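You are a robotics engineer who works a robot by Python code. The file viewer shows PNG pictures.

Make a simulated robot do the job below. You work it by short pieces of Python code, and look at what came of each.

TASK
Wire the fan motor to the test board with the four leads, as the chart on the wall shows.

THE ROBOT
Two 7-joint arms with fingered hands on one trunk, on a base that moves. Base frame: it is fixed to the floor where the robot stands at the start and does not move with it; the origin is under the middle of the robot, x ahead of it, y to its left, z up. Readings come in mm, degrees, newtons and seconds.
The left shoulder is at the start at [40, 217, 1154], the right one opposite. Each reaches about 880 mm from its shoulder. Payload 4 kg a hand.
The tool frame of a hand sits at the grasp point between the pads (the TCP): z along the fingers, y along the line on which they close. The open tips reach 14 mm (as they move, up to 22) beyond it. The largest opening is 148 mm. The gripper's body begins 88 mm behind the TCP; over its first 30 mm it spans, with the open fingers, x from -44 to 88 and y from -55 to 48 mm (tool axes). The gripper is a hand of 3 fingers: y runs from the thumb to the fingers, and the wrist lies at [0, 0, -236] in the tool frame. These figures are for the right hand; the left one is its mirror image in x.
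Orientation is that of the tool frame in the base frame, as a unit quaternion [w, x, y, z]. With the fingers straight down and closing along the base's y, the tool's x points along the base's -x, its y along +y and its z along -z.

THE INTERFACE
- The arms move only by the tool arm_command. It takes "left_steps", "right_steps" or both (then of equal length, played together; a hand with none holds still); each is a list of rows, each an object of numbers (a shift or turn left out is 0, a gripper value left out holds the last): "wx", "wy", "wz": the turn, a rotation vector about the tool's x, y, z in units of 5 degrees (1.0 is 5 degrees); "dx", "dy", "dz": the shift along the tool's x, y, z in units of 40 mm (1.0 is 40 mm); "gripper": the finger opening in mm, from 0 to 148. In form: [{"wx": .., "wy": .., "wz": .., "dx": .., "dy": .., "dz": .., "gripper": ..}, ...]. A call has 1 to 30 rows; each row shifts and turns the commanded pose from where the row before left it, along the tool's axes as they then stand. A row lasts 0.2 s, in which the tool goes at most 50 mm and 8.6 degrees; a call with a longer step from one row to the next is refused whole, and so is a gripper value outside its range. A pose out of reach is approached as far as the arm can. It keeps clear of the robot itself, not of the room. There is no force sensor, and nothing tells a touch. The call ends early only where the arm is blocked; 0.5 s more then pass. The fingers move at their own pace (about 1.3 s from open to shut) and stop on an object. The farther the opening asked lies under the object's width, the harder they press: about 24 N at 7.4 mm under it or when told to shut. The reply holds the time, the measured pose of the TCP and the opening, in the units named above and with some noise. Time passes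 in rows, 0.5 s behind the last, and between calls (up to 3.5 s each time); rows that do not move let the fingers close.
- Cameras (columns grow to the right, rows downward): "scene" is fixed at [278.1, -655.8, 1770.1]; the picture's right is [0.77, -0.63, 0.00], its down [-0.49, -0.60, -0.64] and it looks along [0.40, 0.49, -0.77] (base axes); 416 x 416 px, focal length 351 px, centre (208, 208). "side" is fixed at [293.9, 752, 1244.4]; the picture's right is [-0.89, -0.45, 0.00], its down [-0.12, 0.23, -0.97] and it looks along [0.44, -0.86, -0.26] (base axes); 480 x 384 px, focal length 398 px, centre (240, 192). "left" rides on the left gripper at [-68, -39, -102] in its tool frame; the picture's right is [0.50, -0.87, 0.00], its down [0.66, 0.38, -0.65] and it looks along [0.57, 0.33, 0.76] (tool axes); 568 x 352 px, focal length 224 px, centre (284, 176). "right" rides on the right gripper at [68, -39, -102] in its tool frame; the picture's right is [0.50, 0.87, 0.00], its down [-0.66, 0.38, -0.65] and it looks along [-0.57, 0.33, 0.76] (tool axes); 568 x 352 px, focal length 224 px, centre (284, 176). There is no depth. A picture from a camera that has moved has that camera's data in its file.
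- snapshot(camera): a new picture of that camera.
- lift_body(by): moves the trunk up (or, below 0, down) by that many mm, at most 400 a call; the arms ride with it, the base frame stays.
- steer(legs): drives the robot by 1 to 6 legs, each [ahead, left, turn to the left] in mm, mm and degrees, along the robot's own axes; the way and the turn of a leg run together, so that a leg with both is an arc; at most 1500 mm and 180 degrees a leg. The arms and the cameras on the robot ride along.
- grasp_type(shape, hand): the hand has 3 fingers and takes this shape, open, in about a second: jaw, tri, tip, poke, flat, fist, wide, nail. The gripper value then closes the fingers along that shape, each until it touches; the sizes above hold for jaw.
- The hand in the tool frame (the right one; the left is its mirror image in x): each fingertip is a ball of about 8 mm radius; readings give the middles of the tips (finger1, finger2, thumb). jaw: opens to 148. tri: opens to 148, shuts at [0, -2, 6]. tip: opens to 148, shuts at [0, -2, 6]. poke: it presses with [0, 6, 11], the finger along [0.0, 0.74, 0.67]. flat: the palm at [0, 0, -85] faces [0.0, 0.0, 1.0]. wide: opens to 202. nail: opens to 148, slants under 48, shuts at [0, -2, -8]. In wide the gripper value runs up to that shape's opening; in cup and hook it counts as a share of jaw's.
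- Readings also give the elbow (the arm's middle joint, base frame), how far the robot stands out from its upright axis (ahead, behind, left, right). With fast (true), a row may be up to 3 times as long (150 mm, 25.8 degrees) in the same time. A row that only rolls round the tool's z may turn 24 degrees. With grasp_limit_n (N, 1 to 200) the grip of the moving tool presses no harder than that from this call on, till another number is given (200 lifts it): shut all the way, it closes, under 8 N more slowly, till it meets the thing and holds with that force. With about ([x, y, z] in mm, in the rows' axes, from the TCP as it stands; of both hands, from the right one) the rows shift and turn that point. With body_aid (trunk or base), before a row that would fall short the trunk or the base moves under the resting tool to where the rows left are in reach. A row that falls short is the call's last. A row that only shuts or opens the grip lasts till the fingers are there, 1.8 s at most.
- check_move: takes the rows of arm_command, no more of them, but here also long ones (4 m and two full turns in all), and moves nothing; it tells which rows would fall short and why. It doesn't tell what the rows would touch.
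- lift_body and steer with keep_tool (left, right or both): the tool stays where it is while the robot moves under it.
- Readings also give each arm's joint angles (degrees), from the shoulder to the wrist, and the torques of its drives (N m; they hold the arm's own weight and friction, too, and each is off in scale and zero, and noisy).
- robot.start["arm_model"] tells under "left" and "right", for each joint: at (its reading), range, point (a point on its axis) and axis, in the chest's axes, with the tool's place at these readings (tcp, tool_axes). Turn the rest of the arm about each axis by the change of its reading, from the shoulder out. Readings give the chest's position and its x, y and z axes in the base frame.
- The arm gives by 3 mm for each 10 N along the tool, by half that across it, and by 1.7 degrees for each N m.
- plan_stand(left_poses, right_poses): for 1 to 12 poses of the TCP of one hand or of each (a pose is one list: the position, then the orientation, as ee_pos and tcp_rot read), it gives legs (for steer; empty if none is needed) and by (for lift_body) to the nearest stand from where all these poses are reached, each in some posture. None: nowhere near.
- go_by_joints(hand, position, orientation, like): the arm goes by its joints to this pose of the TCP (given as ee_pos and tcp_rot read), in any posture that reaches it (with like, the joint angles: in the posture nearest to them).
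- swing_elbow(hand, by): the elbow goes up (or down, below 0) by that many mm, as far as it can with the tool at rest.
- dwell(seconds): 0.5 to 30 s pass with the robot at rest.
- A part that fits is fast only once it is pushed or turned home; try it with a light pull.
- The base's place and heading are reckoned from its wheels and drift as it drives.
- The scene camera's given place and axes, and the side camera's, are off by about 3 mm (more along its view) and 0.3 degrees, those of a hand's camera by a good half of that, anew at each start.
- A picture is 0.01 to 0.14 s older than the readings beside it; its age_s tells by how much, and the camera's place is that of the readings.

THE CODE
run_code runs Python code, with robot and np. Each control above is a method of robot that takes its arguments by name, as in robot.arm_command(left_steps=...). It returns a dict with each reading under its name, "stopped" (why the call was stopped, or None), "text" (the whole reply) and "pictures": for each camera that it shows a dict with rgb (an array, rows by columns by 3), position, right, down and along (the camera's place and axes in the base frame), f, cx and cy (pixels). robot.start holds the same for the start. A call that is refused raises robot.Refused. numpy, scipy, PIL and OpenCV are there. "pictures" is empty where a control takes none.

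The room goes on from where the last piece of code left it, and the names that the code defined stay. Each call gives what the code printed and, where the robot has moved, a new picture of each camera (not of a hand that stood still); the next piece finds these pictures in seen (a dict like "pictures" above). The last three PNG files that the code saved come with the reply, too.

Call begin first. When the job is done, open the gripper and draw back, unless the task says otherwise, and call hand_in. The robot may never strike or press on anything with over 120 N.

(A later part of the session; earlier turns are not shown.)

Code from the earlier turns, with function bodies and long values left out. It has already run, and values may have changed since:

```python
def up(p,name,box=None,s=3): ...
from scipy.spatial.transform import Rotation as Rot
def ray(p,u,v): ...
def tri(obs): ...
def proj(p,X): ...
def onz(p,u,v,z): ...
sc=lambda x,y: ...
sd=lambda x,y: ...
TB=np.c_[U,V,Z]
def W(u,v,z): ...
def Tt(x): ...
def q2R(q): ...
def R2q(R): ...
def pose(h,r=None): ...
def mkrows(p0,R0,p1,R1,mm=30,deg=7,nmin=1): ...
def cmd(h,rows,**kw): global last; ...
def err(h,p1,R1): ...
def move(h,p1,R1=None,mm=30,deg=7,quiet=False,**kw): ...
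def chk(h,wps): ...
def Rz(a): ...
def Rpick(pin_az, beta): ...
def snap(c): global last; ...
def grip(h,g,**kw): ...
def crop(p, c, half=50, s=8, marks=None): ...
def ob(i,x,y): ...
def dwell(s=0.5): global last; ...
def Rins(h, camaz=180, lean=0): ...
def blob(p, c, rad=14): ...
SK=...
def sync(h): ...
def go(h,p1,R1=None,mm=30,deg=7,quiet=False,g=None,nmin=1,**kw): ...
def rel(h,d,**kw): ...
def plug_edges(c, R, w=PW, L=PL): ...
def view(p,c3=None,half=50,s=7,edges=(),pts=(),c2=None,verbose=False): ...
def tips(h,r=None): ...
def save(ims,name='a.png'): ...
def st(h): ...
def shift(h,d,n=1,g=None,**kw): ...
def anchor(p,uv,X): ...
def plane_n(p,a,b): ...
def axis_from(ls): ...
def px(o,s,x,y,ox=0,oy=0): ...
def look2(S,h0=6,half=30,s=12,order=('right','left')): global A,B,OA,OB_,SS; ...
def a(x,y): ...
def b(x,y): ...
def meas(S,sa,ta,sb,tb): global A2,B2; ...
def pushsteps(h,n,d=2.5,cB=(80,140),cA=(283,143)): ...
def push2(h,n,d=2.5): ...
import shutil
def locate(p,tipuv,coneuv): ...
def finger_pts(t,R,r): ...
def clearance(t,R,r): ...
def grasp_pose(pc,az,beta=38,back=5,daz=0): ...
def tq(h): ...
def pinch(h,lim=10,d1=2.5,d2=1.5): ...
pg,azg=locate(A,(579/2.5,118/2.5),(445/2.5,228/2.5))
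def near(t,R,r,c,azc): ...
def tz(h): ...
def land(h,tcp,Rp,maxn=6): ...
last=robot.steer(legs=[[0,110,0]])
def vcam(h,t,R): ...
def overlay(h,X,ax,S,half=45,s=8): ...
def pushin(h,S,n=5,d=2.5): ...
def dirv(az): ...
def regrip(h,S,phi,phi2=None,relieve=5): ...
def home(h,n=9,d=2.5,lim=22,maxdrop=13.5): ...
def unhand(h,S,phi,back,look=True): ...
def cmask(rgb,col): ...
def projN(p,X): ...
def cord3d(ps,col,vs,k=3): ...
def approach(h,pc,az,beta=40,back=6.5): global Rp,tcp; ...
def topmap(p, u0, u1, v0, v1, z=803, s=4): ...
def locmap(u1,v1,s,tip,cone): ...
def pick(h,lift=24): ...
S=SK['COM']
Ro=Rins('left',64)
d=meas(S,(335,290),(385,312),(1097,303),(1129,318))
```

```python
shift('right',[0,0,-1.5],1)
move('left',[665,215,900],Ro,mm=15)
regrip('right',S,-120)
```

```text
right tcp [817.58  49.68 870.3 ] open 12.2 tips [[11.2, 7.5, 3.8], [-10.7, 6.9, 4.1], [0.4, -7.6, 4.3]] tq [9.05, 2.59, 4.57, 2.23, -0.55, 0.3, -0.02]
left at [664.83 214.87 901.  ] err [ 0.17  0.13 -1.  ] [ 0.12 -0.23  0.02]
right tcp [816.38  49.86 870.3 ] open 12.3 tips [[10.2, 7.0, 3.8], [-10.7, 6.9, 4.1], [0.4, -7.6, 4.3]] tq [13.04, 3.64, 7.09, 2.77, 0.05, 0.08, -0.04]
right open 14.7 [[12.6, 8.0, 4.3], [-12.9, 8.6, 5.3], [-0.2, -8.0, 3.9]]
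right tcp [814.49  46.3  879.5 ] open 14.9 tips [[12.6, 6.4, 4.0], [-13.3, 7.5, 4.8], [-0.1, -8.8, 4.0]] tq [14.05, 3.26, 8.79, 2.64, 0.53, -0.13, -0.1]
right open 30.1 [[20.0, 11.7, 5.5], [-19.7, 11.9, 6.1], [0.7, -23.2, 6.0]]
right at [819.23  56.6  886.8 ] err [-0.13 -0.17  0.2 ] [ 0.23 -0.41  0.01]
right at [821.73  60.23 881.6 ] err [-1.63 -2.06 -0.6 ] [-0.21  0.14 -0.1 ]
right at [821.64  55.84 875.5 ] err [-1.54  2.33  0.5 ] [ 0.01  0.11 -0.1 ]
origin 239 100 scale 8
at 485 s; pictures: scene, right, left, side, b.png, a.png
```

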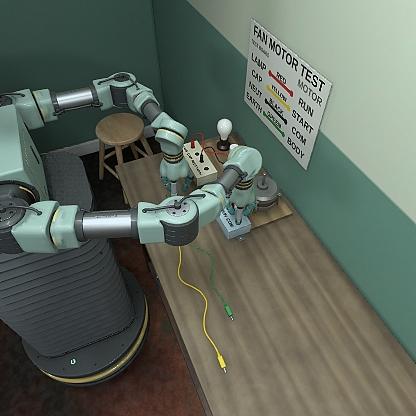

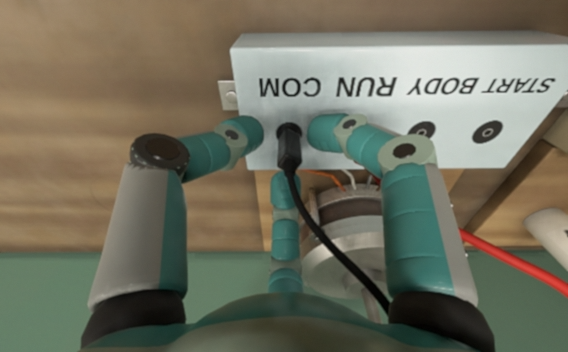

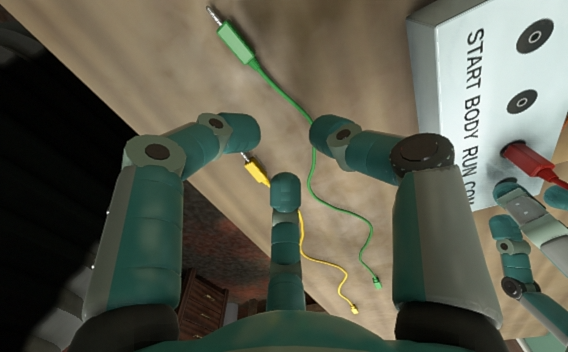

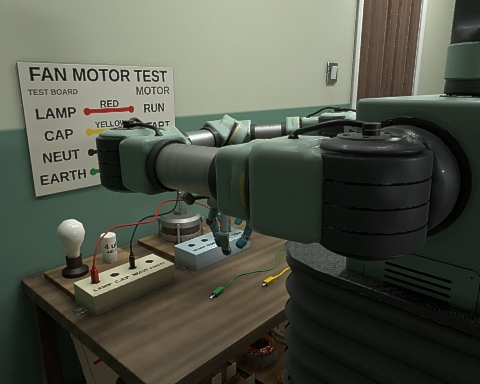

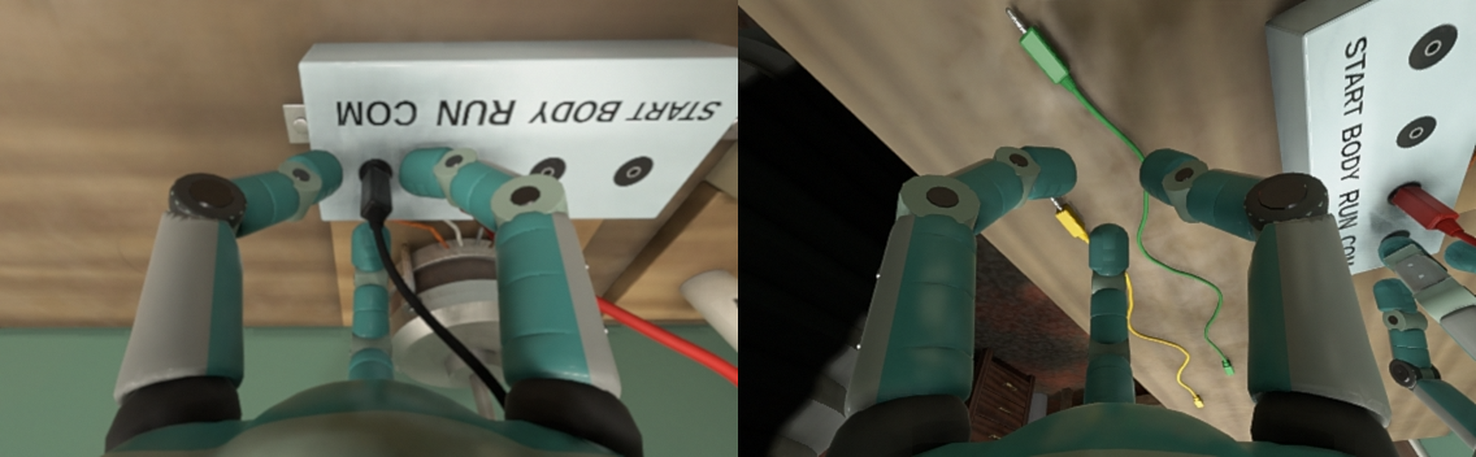

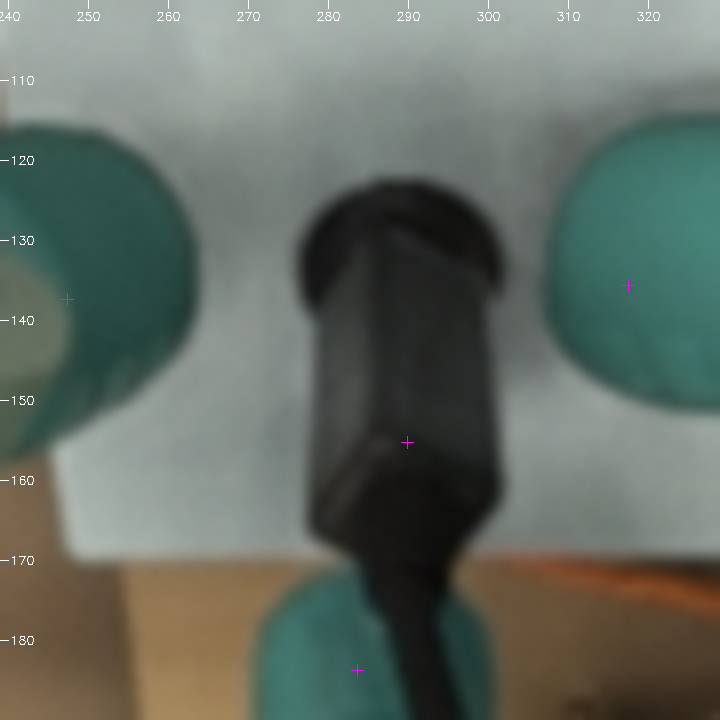

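```python
shift('right',[-0.5,1,0],1)
back=home('right',11,maxdrop=14)
```

```text
right tcp [821.57  55.71 875.6 ] open 29.6 tips [[20.8, 10.2, 6.7], [-19.7, 11.9, 6.1], [0.7, -23.2, 6.0]] tq [17.71, 0.0, 7.42, 0.99, 0.05, 0.09, -0.09]
right tcp [821.05  56.81 874.8 ] open 6.3 tips [[10.4, 4.7, 5.6], [-11.2, 5.2, 5.4], [0.2, -6.6, 4.1]] tq [19.3, 0.42, 8.24, 0.98, -0.06, 0.11, -0.09]
travel,torque drop [(0.8, 4.1), (1.0, 5.7), (1.3, 7.7), (0.9, 8.6), (4.4, 8.8), (4.7, 10.4), (6.1, 12.0), (6.4, 12.5), (7.1, 14.1)]
right tcp [819.8   56.45 867.7 ] open 8.4 tips [[9.7, 2.8, 5.2], [-10.5, 4.0, 3.9], [0.2, -6.6, 4.1]] tq [5.23, -1.55, 1.03, 1.45, 0.33, -0.3, -0.11]
at 495 s; pictures: scene, right, side, a.png
```

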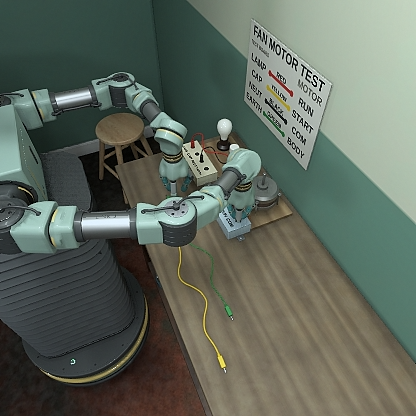

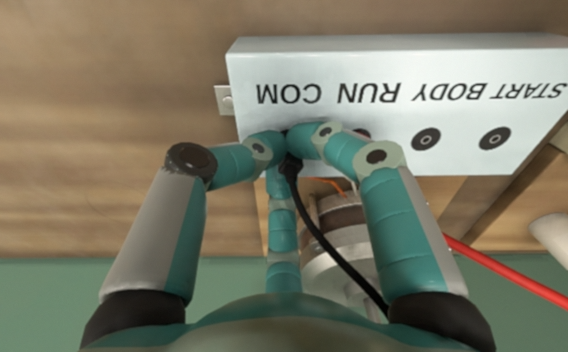

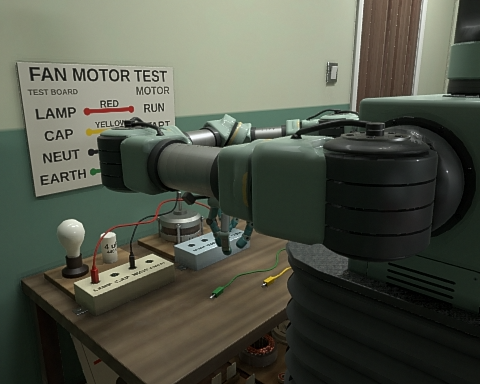

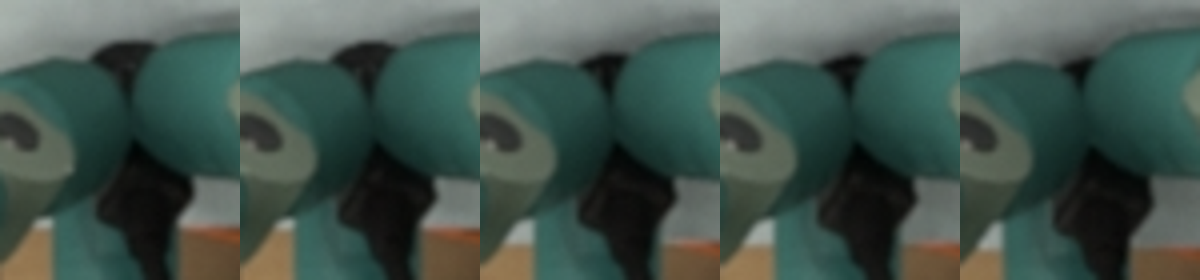

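```python
unhand('right',S,-120,back-1);shutil.copy('a.png','b.png')
shift('right',dirv(-120)*55+[0,0,35],6)
move('right',[660,-80,970],Rpick(-110,-15))
from scipy.optimize import least_squares
AM=robot.start['arm_model']
def fk(h,q,chest=None):
    m=AM[h];R=np.eye(3);t=np.zeros(3);pts=[]
    for i in range(7):
        p=R@np.array(m['point'][i])+t;pts.append(p)
        Ri=Rot.from_rotvec(np.array(m['axis'][i])/np.linalg.norm(m['axis'][i])*np.radians(q[i]-m['at'][i])).as_matrix()
        pi=np.array(m['point'][i]);t=t+R@(pi-Ri@pi);R=R@Ri
    cp,cR=chest or (Tt(last['chest position']),TB.T@np.array(last['chest axes']).T)
    return cp+cR@(R@np.array(m['tcp'])+t),cR@R@np.array(m['tool_axes']).T,[cp+cR@p for p in pts]
for h in('left','right'):
    t,R,pts=fk(h,last[h+'_joint angles']);print(t,pose(h)[0],np.abs(R-pose(h)[1]).max(),pts[3],Tt(last[h+'_elbow']))
print(last['chest axes'],last['robot x, y, heading'])
```

```text
right tcp [820.26  57.   868.9 ] open 8.4 tips [[10.3, 3.5, 5.0], [-12.5, 4.1, 5.3], [0.2, -6.6, 4.1]] tq [16.8, -0.39, 6.66, 1.67, 0.49, 0.56, -0.06]
right open 31.3 [[21.3, 12.2, 5.9], [-20.8, 12.3, 6.0], [0.5, -24.5, 6.2]]
right tcp [818.63  57.99 875.9 ] open 31.4 tips [[21.3, 12.2, 5.9], [-20.8, 12.3, 6.0], [0.5, -24.5, 6.2]] tq [17.7, -0.62, 7.04, 0.75, 0.07, 0.15, -0.13]
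right at [819.51  55.64 889.5 ] err [-0.41  0.79 -0.5 ] [-0.03  0.18 -0.01]
right at [812.46  45.4  883.7 ] err [-0.36 -1.09  1.3 ] [-0.28  0.02  0.04]
origin 232 87 scale 8
origin 463 148 scale 8
right tcp [784.54  -3.07 919.5 ] open 31.4 tips [[21.3, 12.2, 5.9], [-20.8, 12.3, 6.0], [0.5, -24.5, 6.2]] tq [13.08, 2.7, 8.59, 2.18, 0.43, -0.1, -0.14]
right at [660.44 -79.64 971.3 ] err [-0.44 -0.36 -1.3 ] [0.12 0.05 0.22]
[659.86 214.43 903.04] [664.7  215.67 900.1 ] 0.005196654467720242 [ 592.22  485.66 1139.73] [ 595.43  489.17 1137.1 ]
[653.65 -79.08 974.74] [660.44 -79.64 971.3 ] 0.004256970776098107 [ 400.07 -281.95 1145.55] [ 402.33 -279.53 1145.  ]
[[0.9606, -0.278, -0.0044], [0.278, 0.9606, 0.0018], [0.0037, -0.003, 1.0]] [256.8, 196.6, -16.2]
at 506 s; pictures: scene, right, side, a.png, b.png
```

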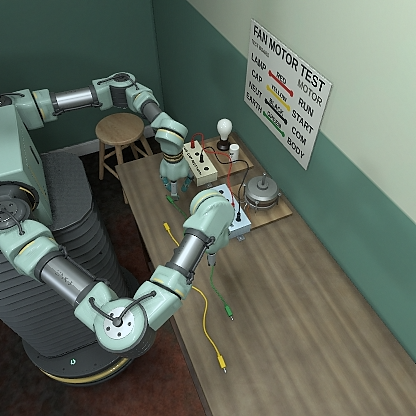

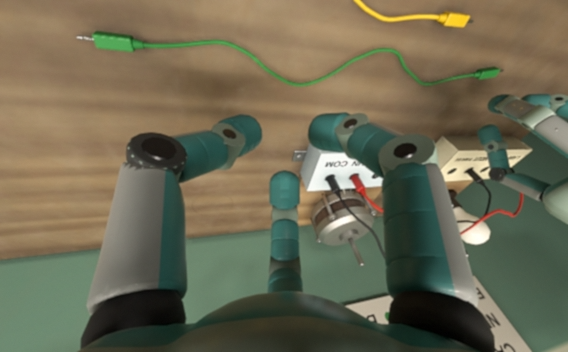

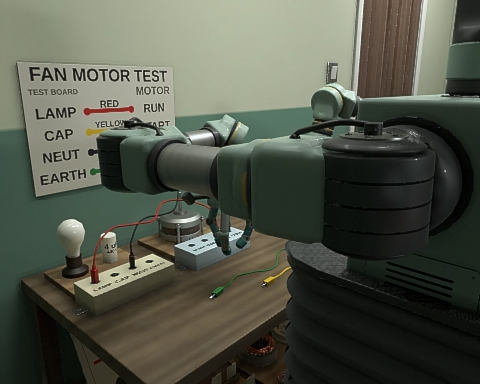

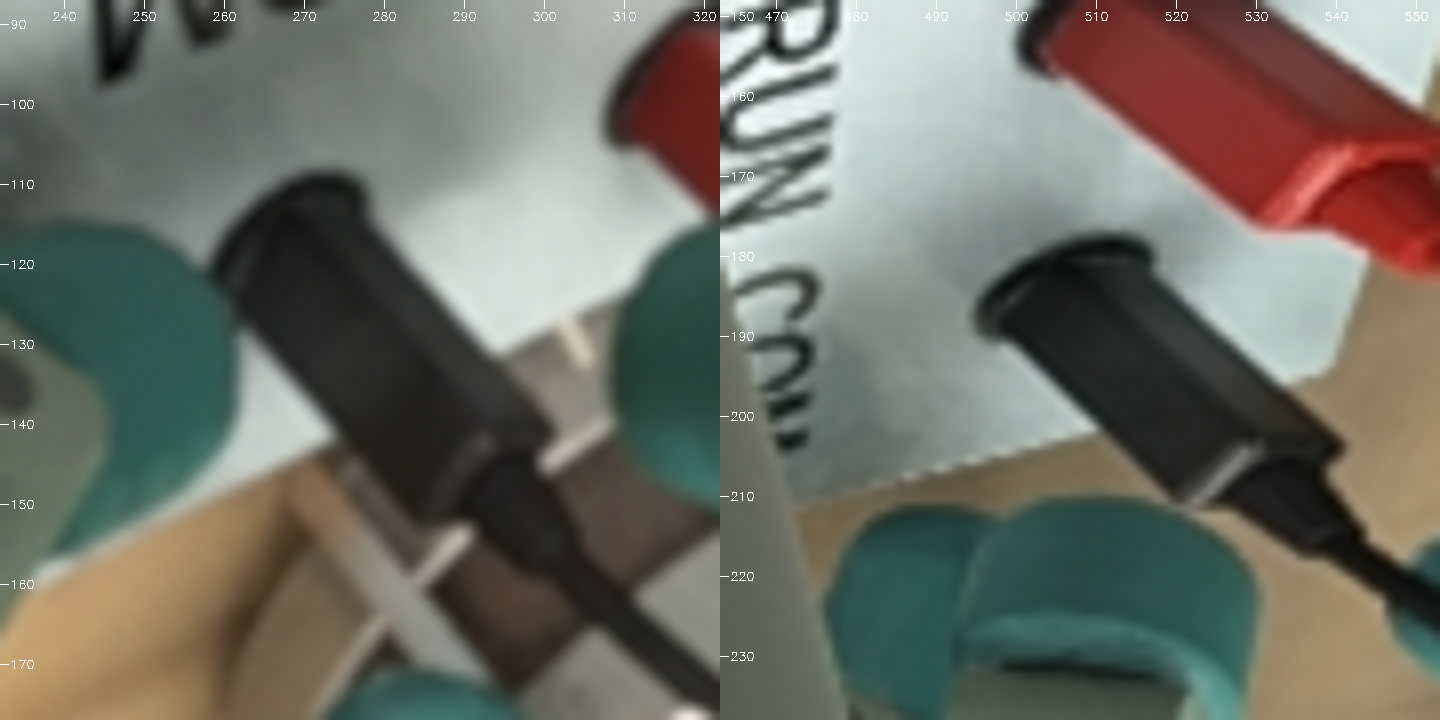

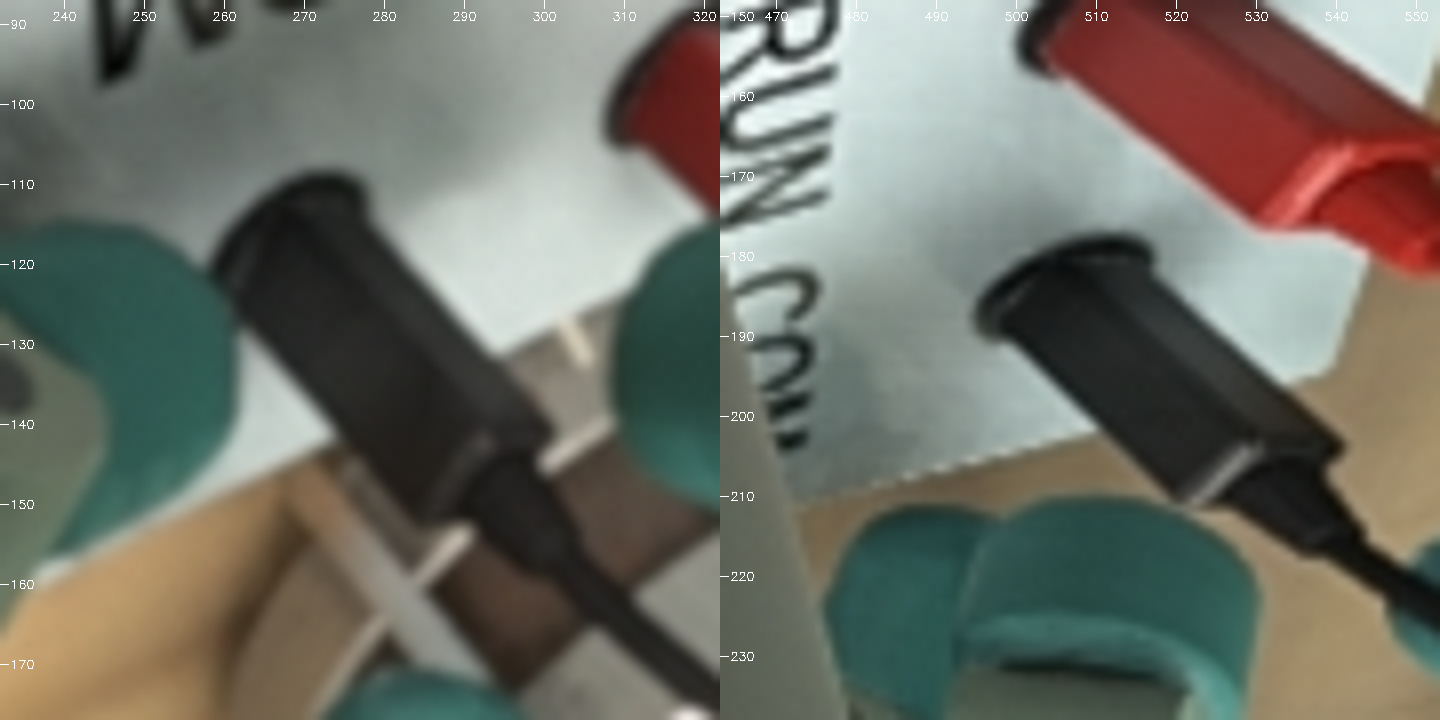

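```python
def finger_pts2(t,R,rs3):
    out=[]
    for f,(dv,r) in enumerate(zip([(0.866,0.5),(-0.866,0.5),(0,-1)],rs3)):
        out+=[x for x in finger_pts(t,R,r) if x[2]==f]
    return out
def nb_clear(t,R,rs3,nbs):
    hard=soft=1e9
    for X,rad,f,s in finger_pts2(t,R,rs3):
        for N in nbs:
            rho=np.linalg.norm((X-N)[:2]);z=X[2]-N[2]
            hard=min(hard,np.hypot(max(rho-7,0),max(z-29,0))-rad,np.hypot(max(rho-3.5,0),max(z-39,0))-rad)
            soft=min(soft,np.hypot(max(rho-2,0),max(z-65,0))-rad)
    return round(hard),round(soft)
S=SK['CAP'];nbs=[SK['LAMP'],SK['NEUT']];tipT=np.array([0,-17,33.])
for phi in(135,145,150,160,170,180):
    Rh=Rpick(phi,-45);dd=dirv(phi);t=S+[0,0,-10]-Rh@tipT
    print(phi,'in',nb_clear(t,Rh,(12.5,12.5,5),nbs),'op15',nb_clear(t,Rh,(16,16,15),nbs),'op30',nb_clear(t+dd*3+[0,0,9],Rh,(22,22,22),nbs),
      'mid',nb_clear(S+[0,0,44]+dd*4,Rpick(phi,-24),(22,22,22),nbs),'ax',nb_clear(S+[0,0,33]+dd*2,Rpick(phi,0),(22,22,22),nbs),'home',nb_clear(S+[0,0,25]+dd*2,Rpick(phi,0),(12,12,9),nbs),'rel',nb_clear(S+[0,0,25]+dd*2,Rpick(phi,0),(23,23,23),nbs))
def ik_sweep(h,t,R,q0,zs,chest=None):
    out=[];q=np.array(q0,float)
    for ze in zs:
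        def f(q):
            tt,RR,pts=fk(h,q,chest);return np.r_[tt-t,Rot.from_matrix(RR@R.T).as_rotvec()*300,(pts[3][2]-ze)*0.2]
        r=least_squares(f,q);q=r.x;out.append((ze,q.copy(),r.cost,fk(h,q,chest)[2][3]))
    return out
np.set_printoptions(precision=0,suppress=True)
for phi in(150,165,180):
    Rh=Rpick(phi,-45);print('phi',phi)
    for ze,q,c,e in ik_sweep('left',S-Rh@tipT,Rh,[47.3,30.7,-41.1,105.9,-163.0,89.4,170.9],[1100,1000,950,900,860]):print('  ',q,round(c,1),e)
np.set_printoptions(precision=2,suppress=True)
```

```text
135 in (12, 1) op15 (13, 3) op30 (16, 8) mid (14, 10) ax (2, 2) home (3, 1) rel (-1, 2)
145 in (8, -5) op15 (9, -3) op30 (13, 0) mid (11, 4) ax (-4, -6) home (-1, -7) rel (-7, -6)
150 in (6, -8) op15 (6, -7) op30 (11, -3) mid (10, 1) ax (-6, -10) home (-2, -11) rel (-9, -10)
160 in (4, -8) op15 (3, -10) op30 (8, -7) mid (9, -3) ax (-5, -7) home (-2, -7) rel (-7, -7)
170 in (4, -1) op15 (3, -3) op30 (6, -5) mid (10, -4) ax (1, 1) home (2, 0) rel (-2, 1)
180 in (6, 5) op15 (4, 2) op30 (6, 0) mid (12, 0) ax (7, 9) home (6, 8) rel (4, 9)
phi 150
   [  80.   47.  -95.  104. -142.   49.  211.] 0.0 [ 493.  719. 1100.]
   [  55.   43.  -58.  104. -150.   71.  185.] 0.0 [ 470.  701. 1000.]
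   [  45.   36.  -41.  104. -158.   83.  171.] 0.0 [461. 672. 950.]
   [  37.   25.  -23.  104. -170.   97.  153.] 0.0 [452. 617. 900.]
   [  33.    2.    3.  104. -197.  120.  117.] 0.1 [452. 489. 862.]
phi 165
   [  81.   43.  -97.  108. -161.   66.  230.] 0.0 [ 510.  699. 1100.]
   [  57.   40.  -63.  108. -169.   83.  204.] 0.0 [ 485.  685. 1000.]
   [  47.   34.  -46.  108. -175.   92.  189.] 0.0 [471. 658. 950.]
   [  38.   24.  -30.  108. -185.  102.  171.] 0.0 [458. 608. 900.]
   [  32.    9.  -11.  108. -201.  113.  146.] 0.0 [445. 522. 860.]
phi 180
   [  81.   37.  -98.  109. -171.   85.  241.] 0.0 [ 533.  667. 1100.]
   [  60.   34.  -67.  109. -184.  100.  215.] 0.0 [ 506.  656. 1000.]
   [  50.   29.  -51.  109. -193.  107.  200.] 0.0 [490. 631. 950.]
   [  40.   20.  -35.  109. -204.  114.  181.] 0.0 [470. 584. 900.]
   [  33.    6.  -17.  109. -218.  118.  159.] 0.0 [449. 501. 860.]
at 506 s; pictures: none, as the robot has not moved
```

```python
np.set_printoptions(precision=1,suppress=True)
move('left',[620,400,1020],Rins('left',130),deg=8)
print(last['left_joint angles'],last['right_joint angles'])
for h in('left','right'):
    q=np.array(last[h+'_joint angles'])
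    for j6 in(q[5],60,30):
        qq=q.copy();qq[5]=j6;t,R,pts=fk(h,qq);print(h,qq,t,R[:,2],pts[5])
```

```text
left at [ 619.2  401.8 1021. ] err [ 0.8 -1.8 -1. ] [ 0.5  0.3 -0.1]
[95.6, 35.5, -76.0, 113.5, -126.1, 129.9, 103.2] [86.6, 65.9, -75.4, 104.3, -115.2, 107.5, 114.7]
left [  95.6   35.5  -76.   113.5 -126.1  129.9  103.2] [ 617.7  400.9 1024.1] [ 0. -0. -1.] [ 615.3  402.6 1259.8]
left [  95.6   35.5  -76.   113.5 -126.1   60.   103.2] [ 740.6  241.  1142.5] [ 0.5 -0.7 -0.5] [ 615.3  402.6 1259.8]
left [  95.6   35.5  -76.   113.5 -126.1   30.   103.2] [ 718.8  192.4 1233.7] [ 0.4 -0.9 -0.1] [ 615.3  402.6 1259.8]
right [  86.6   65.9  -75.4  104.3 -115.2  107.5  114.7] [655.5 -79.1 974.8] [ 0.1  0.2 -1. ] [ 633.8 -136.1 1202.4]
right [  86.6   65.9  -75.4  104.3 -115.2   60.   114.7] [ 796.4  -50.9 1054.7] [ 0.7  0.4 -0.6] [ 633.8 -136.1 1202.4]
right [  86.6   65.9  -75.4  104.3 -115.2   30.   114.7] [ 833.   -21.9 1149.4] [ 0.8  0.5 -0.2] [ 633.8 -136.1 1202.4]
at 509 s; pictures: scene, left, side
```

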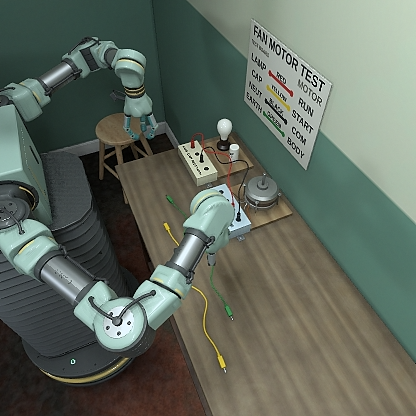

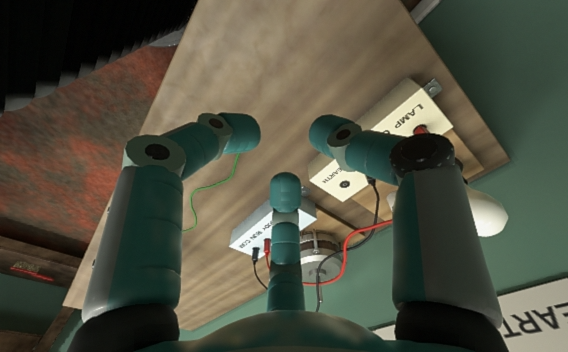

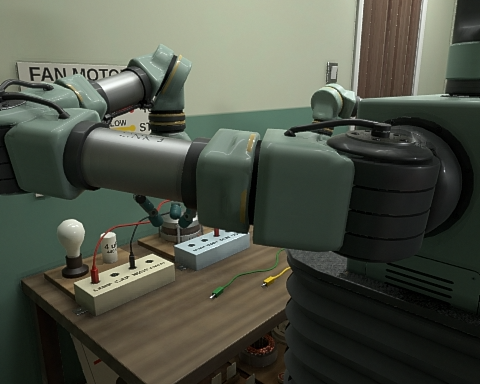

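```python
def gbj(h,t,R,like):
    global last
    last=robot.go_by_joints(hand=h,position=[float(x) for x in TB@t],orientation=R2q(TB@R),like=[float(x) for x in like])
    print(h,last['stopped'],pose(h)[0],last[h+'_joint angles'])
def flip(h):
    q=np.array(last[h+'_joint angles']);t0,R0=pose(h)
    q1=q.copy();q1[5]=30;t,R,_=fk(h,q1);gbj(h,t,R,q1)
    q1=np.array(last[h+'_joint angles']);q2=q1.copy();q2[4]+=180;q2[5]*=-1;q2[6]-=180
    t,R=pose(h);gbj(h,t,R,q2)
    q3=q.copy();q3[4]+=180;q3[5]*=-1;q3[6]-=180
    gbj(h,t0,R0,q3)
flip('left')
```

```text
left None [ 718.8  193.7 1232.7] [103.6, 36.5, -86.7, 114.5, -133.5, 22.8, 118.9]
left None [ 718.6  192.2 1233.2] [105.8, 36.7, -88.9, 114.3, 57.2, -21.1, -48.2]
left None [ 617.8  402.3 1021.4] [126.4, 32.5, -118.3, 114.1, 140.3, -85.7, -14.6]
at 520 s; pictures: scene, side
```

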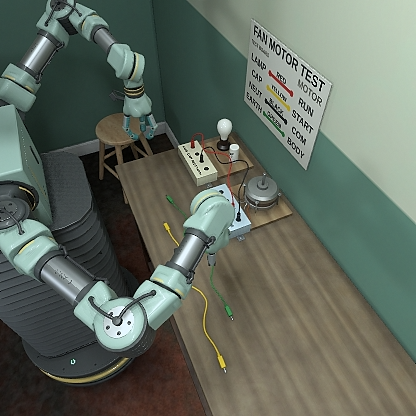

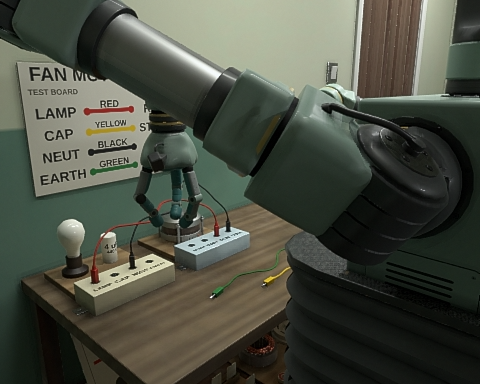

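```python
t_,R_=grasp_pose(pg,azg,39,6.5);tipT=np.array([0,-17,33.])
for nm in('EARTH','CAP'):
    S=SK[nm];Rh=Rpick(180,-45)
    chk('left',[(t_+[0,0,70],Rpick(azg,5)),(t_+[0,0,40],R_),(t_,R_),(t_+[20,20,70],Rpick(110,20)),([720,S[1],905],Rpick(150,-15)),(S+[-30,0,25]-Rh@tipT,Rh),(S+[0,0,-14]-Rh@tipT,Rh),(S+[0,0,44],Rpick(180,-24)),(S+[0,0,33],Rpick(180,0)),(S+[0,0,5],Rpick(180,0))])
print(last['text'])
```

```text
every row is in reach
left fingertips at the last pose, as now bent (base frame): [[881.0, 60.0, 844.0], [892.0, 100.0, 844.0], [852.0, 91.0, 843.0]]
every row is in reach
left fingertips at the last pose, as now bent (base frame): [[905.0, 148.0, 844.0], [916.0, 187.0, 844.0], [877.0, 178.0, 843.0]]
time_s: 520.1
left_ee_pos: [704.8, 216.4, 1021.4]
left_tcp_rot: [0.004, 0.952, -0.305, 0.002]
left_opening: 33.5
left_shape: tip
left_fingertips: [[-21.0, 12.1, 4.8], [20.6, 10.2, 4.8], [0.0, -24.1, 5.8]]
left_joint angles: [126.4, 32.5, -118.3, 114.1, 140.3, -85.7, -14.6]
left_joint torques: [13.39, -1.9, 5.92, -1.37, 0.05, 0.11, -0.14]
left_elbow: [655.5, 485.4, 1327.2]
right_ee_pos: [613.3, -258.4, 970.9]
right_tcp_rot: [0.039, 0.308, 0.942, 0.125]
right_opening: 31.4
right_shape: tip
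right_fingertips: [[21.3, 12.2, 5.9], [-20.8, 12.3, 6.0], [0.5, -24.5, 6.2]]
right_joint angles: [87.2, 65.9, -76.3, 104.3, -114.8, 107.0, 114.9]
right_joint torques: [10.16, 0.04, 8.88, 1.08, 0.14, 0.0, -0.1]
right_elbow: [307.5, -376.3, 1150.6]
trunk travel left (down, up): [-320.0, 186.0]
robot x, y, heading: [256.8, 196.6, -16.2]
stands out: [535.0, 276.0, 463.0, 611.0]
chest position: [255.5, 194.6, 1149.7]
chest axes: [[0.9606, -0.278, -0.0042], [0.278, 0.9606, 0.001], [0.0037, -0.0021, 1.0]]
at 520 s; pictures: scene, side
```

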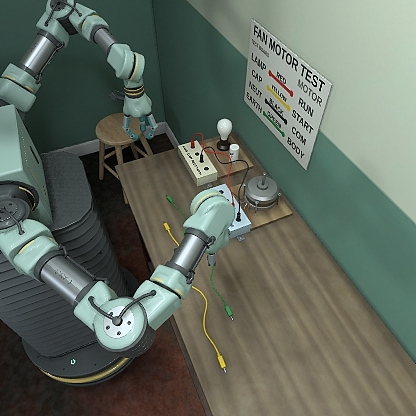

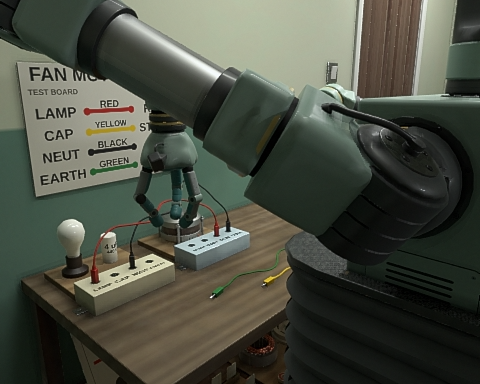

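```python
move('right',[610,-20,1030],Rins('right',200))
flip('right')
move('left',[720,300,915],Rins('left',180,20));grip('left',100);dwell()
A=snap('left');up(A,'b.png',None,2.2)
move('left',[650,268,885],Rpick(102,5));grip('left',45);dwell()
A=snap('left');OA=tuple(np.round(proj(A,pg)).astype(int)-45);SS=8
save([view(A,pg,45,8)])
```

```text
right at [ 610.3  -18.7 1031. ] err [-0.3 -1.3 -1. ] [ 0.3  0.4 -0.1]
right None [ 767.5  147.1 1234.3] [110.7, 56.1, -93.2, 116.3, -124.5, 24.9, 123.7]
right None [ 768.7  147.8 1234.9] [121.2, 55.0, -108.2, 116.3, 54.9, -16.8, -31.2]
right None [ 609.7  -18.2 1031.5] [103.1, 55.2, -83.1, 115.1, 150.1, -128.5, 27.6]
left at [719.2 301.3 914.6] err [ 0.8 -1.3  0.4] [ 0.1 -0.3  0.1]
left open 97.2 [[-49.5, 29.3, 5.6], [49.4, 29.6, 5.4], [0.1, -57.3, 5.8]]
left at [649.8 266.  882.6] err [0.2 2.  2.4] [-0.2  0.1  0. ]
left open 42.7 [[-23.5, 13.0, 5.4], [22.5, 12.5, 4.6], [-0.6, -27.8, 5.6]]
origin 229 60 scale 8
at 540 s; pictures: scene, right, left, side, b.png, a.png
```

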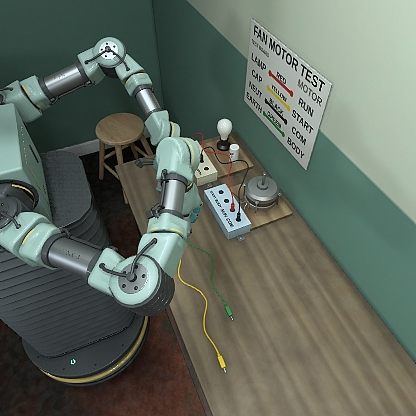

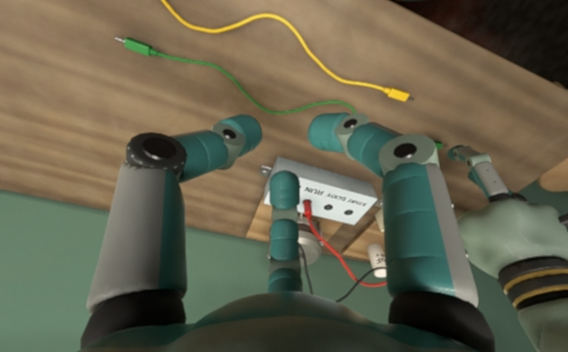

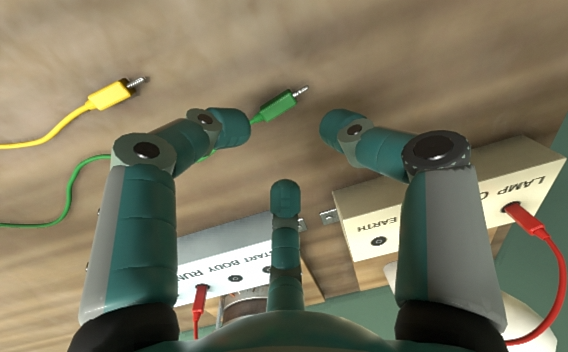

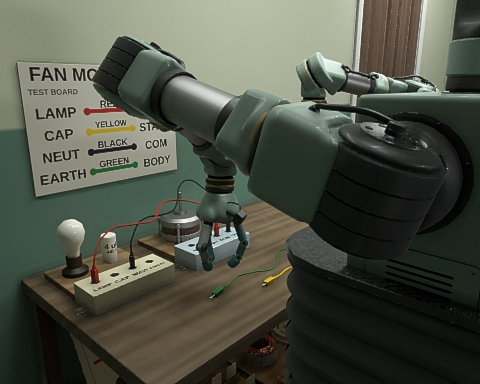

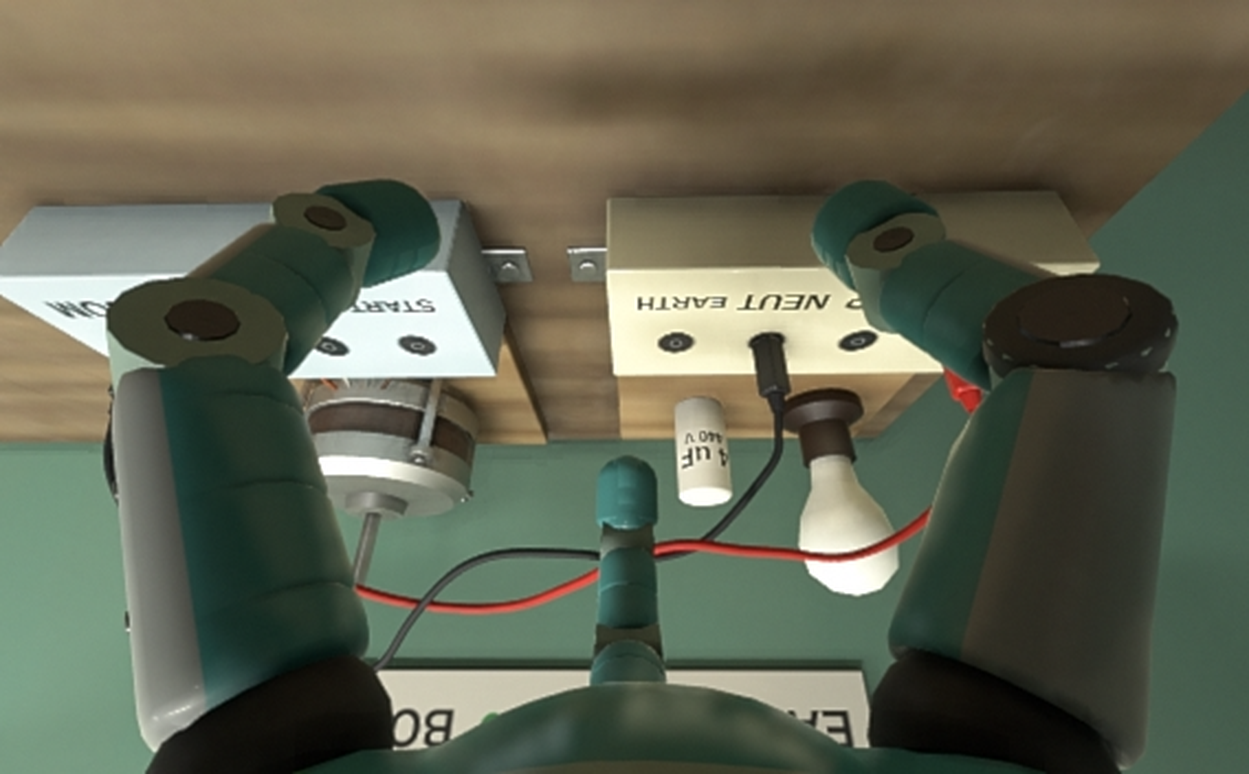

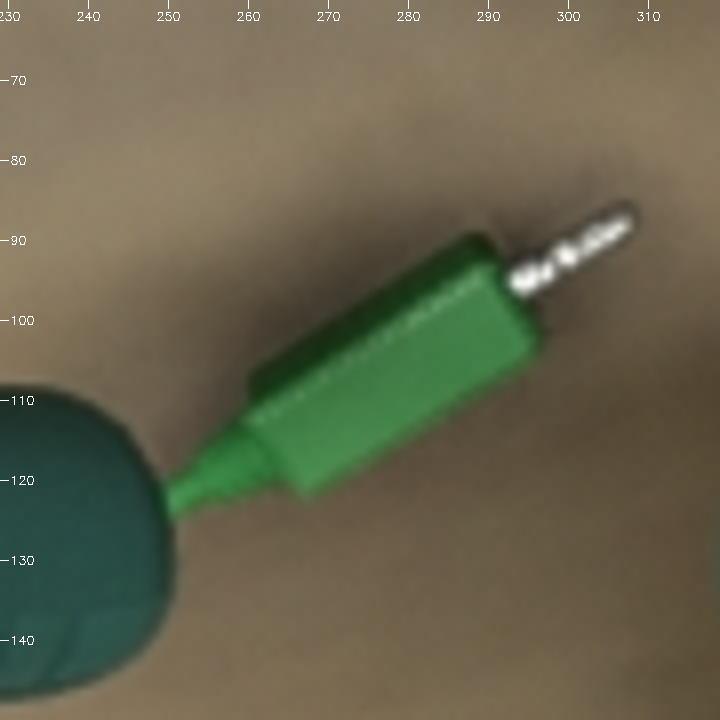

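```python
np.set_printoptions(precision=2,suppress=True)
move('right',[620,-170,1000],Rins('right',200))
pc,az=locate(A,a(638,213),a(205,482))
v=approach('left',pc,az,39);save([v],'b.png')
```

```text
right at [ 620.99 -169.19 1000.3 ] err [-0.99 -0.81 -0.3 ] [ 0.22  0.24 -0.35]
centre [649.25 267.65 805.  ] az 102.8 len 52.9
box clearance (np.float64(51.7), 0, np.float64(2.2), 0)
left open 26.4 [[-16.5, 9.7, 5.1], [17.4, 9.8, 4.8], [0.1, -20.8, 6.0]]
left at [649.3  262.85 868.6 ] err [ 0.75  1.27 -1.65] [ 0.2   0.07 -0.2 ]
left at [650.92 263.73 831.4 ] err [-0.87  0.39 -0.45] [ 0.09 -0.12  0.23]
origin 224 90 scale 4
at 547 s; pictures: scene, right, left, side, b.png
```

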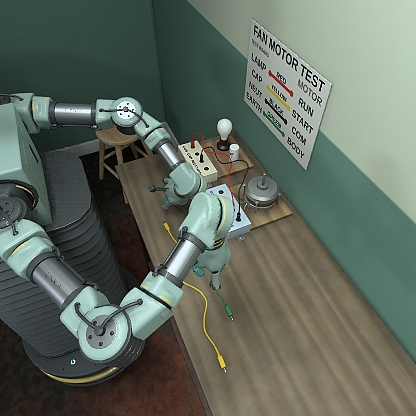

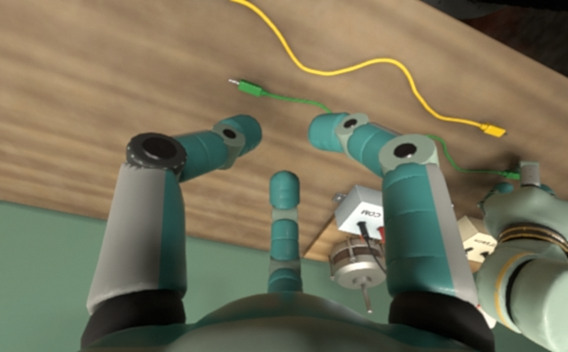

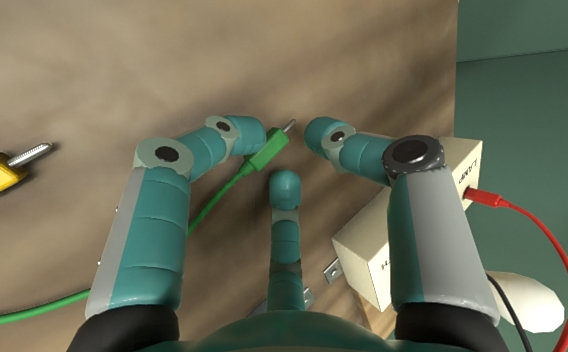

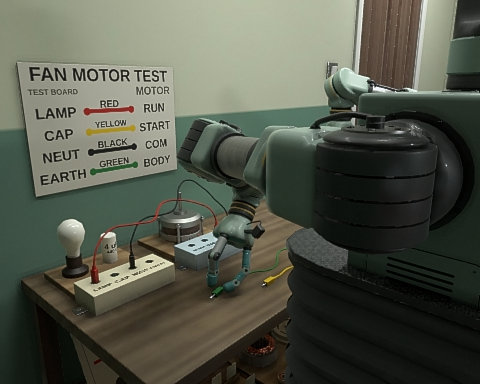

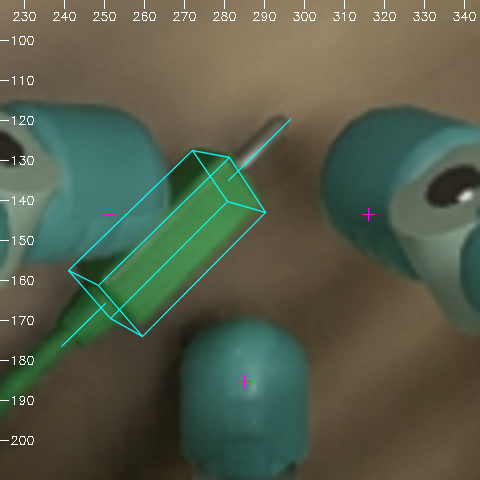

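```python
pick('left');dwell(2);st('left')
```

```text
left at [649.74 264.96 823.8 ] err [ 0.31 -0.83  0.15] [-0.66  0.07 -0.13]
17.33
left tcp [650.16 265.29 821.6 ] open 26.2 tips [[-18.1, 10.9, 6.0], [19.4, 10.5, 6.1], [0.1, -20.8, 6.0]] tq [17.05, -0.64, 4.85, -0.5, -0.1, -0.2, -0.09]
left tcp [650.38 264.52 819.7 ] open 26.0 tips [[-17.7, 9.9, 6.0], [19.3, 10.0, 5.9], [0.1, -20.8, 6.0]] tq [16.33, 0.03, 4.33, -0.47, -0.06, 0.16, -0.09]
left tcp [651.73 264.9  818.3 ] open 26.9 tips [[-18.0, 8.6, 5.1], [18.2, 8.2, 4.6], [0.1, -20.8, 6.0]] tq [15.43, 0.1, 3.94, 0.2, 0.12, 0.31, -0.15]
contact
   tips z [808.8  809.65 826.83] sep 36.2
origin 224 90 scale 4
left tcp [649.4  263.61 815.4 ] open 23.4 tips [[-14.0, 6.5, 4.1], [13.2, 7.4, 3.1], [0.4, -16.2, 4.8]] tq [15.23, 0.75, 4.62, -0.28, -0.09, 0.23, -0.11]
   tips z [808.05 808.36 821.98] sep 27.2
left tcp [649.4  263.61 815.2 ] open 23.4 tips [[-14.5, 6.8, 2.7], [13.0, 6.7, 3.0], [0.4, -16.2, 4.8]] tq [16.3, 0.2, 4.21, -0.27, 0.08, 0.13, -0.16]
   tips z [808.77 808.65 821.78] sep 27.5
left tcp [649.47 263.01 814.4 ] open 23.5 tips [[-14.0, 4.9, 3.8], [12.5, 5.5, 3.0], [0.4, -16.2, 4.8]] tq [14.45, 0.89, 4.13, 0.66, 0.02, 0.42, -0.15]
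   tips z [808.3  808.64 820.98] sep 26.5
left tcp [648.86 264.39 814.2 ] open 20.9 tips [[-11.7, 4.1, 2.6], [12.1, 3.7, 3.0], [0.4, -12.1, 3.0]] tq [15.53, -0.2, 4.14, 0.41, 0.09, 0.35, -0.14]
   tips z [809.55 809.56 819.62] sep 23.8
origin 224 90 scale 4
left tcp [648.8  263.86 827.3 ] open 18.1 tips [[-11.6, 4.2, 3.2], [10.9, 3.3, 3.1], [-0.2, -9.6, 3.3]] tq [17.75, 0.63, 4.96, -0.01, 0.0, -0.1, -0.04]
left tcp [649.49 263.64 836.3 ] open 18.6 tips [[-12.1, 4.1, 2.8], [10.4, 4.9, 2.9], [0.2, -8.8, 2.0]] tq [17.86, -0.24, 4.58, -1.01, 0.1, -0.21, -0.19]
left tcp [649.45 263.42 836.4 ] open 18.0 tips [[-12.1, 5.0, 3.0], [11.0, 5.1, 3.5], [0.2, -8.8, 2.0]] tq [17.59, 0.35, 4.93, -0.68, 0.01, -0.17, -0.17]
   tips z [830.85 830.5  840.46] sep 23.1
origin 224 90 scale 4
left tcp [649.55 263.44 836.4 ] open 18.4 tips [[-12.1, 5.0, 3.0], [11.0, 5.1, 3.5], [-0.4, -8.1, 2.0]] tq [17.36, 0.77, 4.62, -0.22, -0.03, -0.13, -0.09]
at 570 s; pictures: scene, left, side, a.png
```

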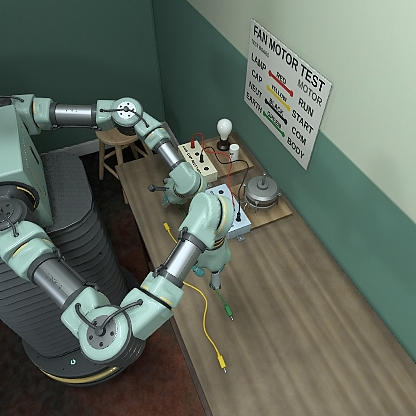

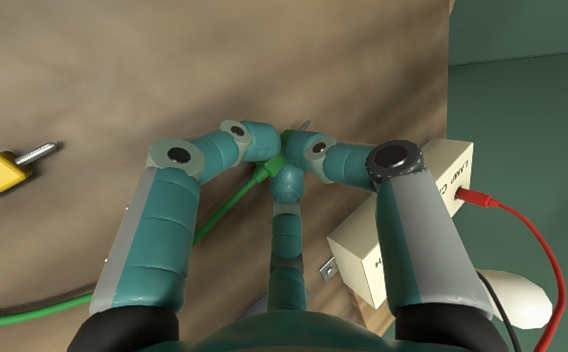

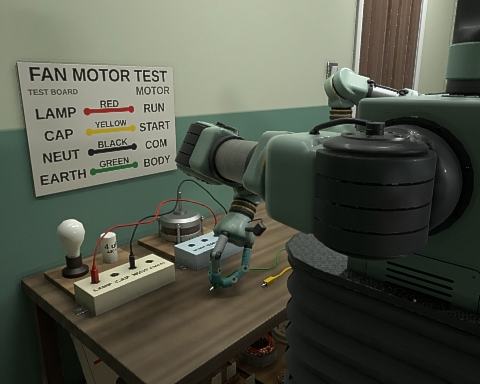

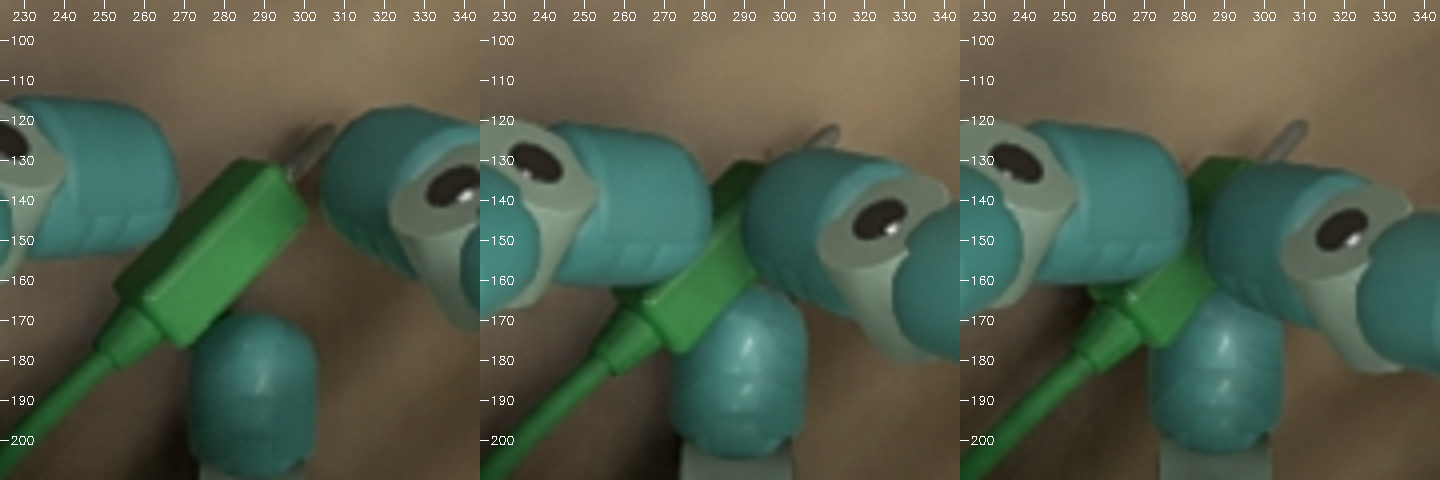

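```python
shift('left',[0,0,-16],5);shift('left',[0,0,-2.5],2)
grip('left',27);dwell()
shift('left',[0,0,14],3);dwell()
A=snap('left');save([view(A,None,45,8,plug_edges(pc,Rz(az)),tips('left'),c2=(280,150))])
```

```text
left tcp [648.39 265.3  820.5 ] open 17.9 tips [[-11.9, 3.6, 2.1], [11.5, 3.8, 3.4], [-0.4, -8.1, 2.0]] tq [17.47, 0.02, 4.74, 0.54, -0.1, -0.09, -0.02]
left tcp [650.69 263.46 818.7 ] open 18.6 tips [[-11.9, 3.6, 2.1], [10.9, 3.7, 3.6], [0.3, -7.3, 1.3]] tq [16.88, 0.12, 4.96, -0.07, -0.06, -0.22, -0.15]
left open 27.1 [[-16.7, 9.1, 4.9], [17.3, 8.8, 5.5], [0.3, -20.0, 5.2]]
left tcp [649.3  264.31 832.3 ] open 27.8 tips [[-18.8, 10.1, 5.9], [18.9, 10.8, 6.2], [0.3, -20.4, 6.2]] tq [17.33, 0.21, 4.96, -0.6, 0.0, -0.25, -0.18]
origin 235 105 scale 8
at 576 s; pictures: scene, left, side, a.png
```

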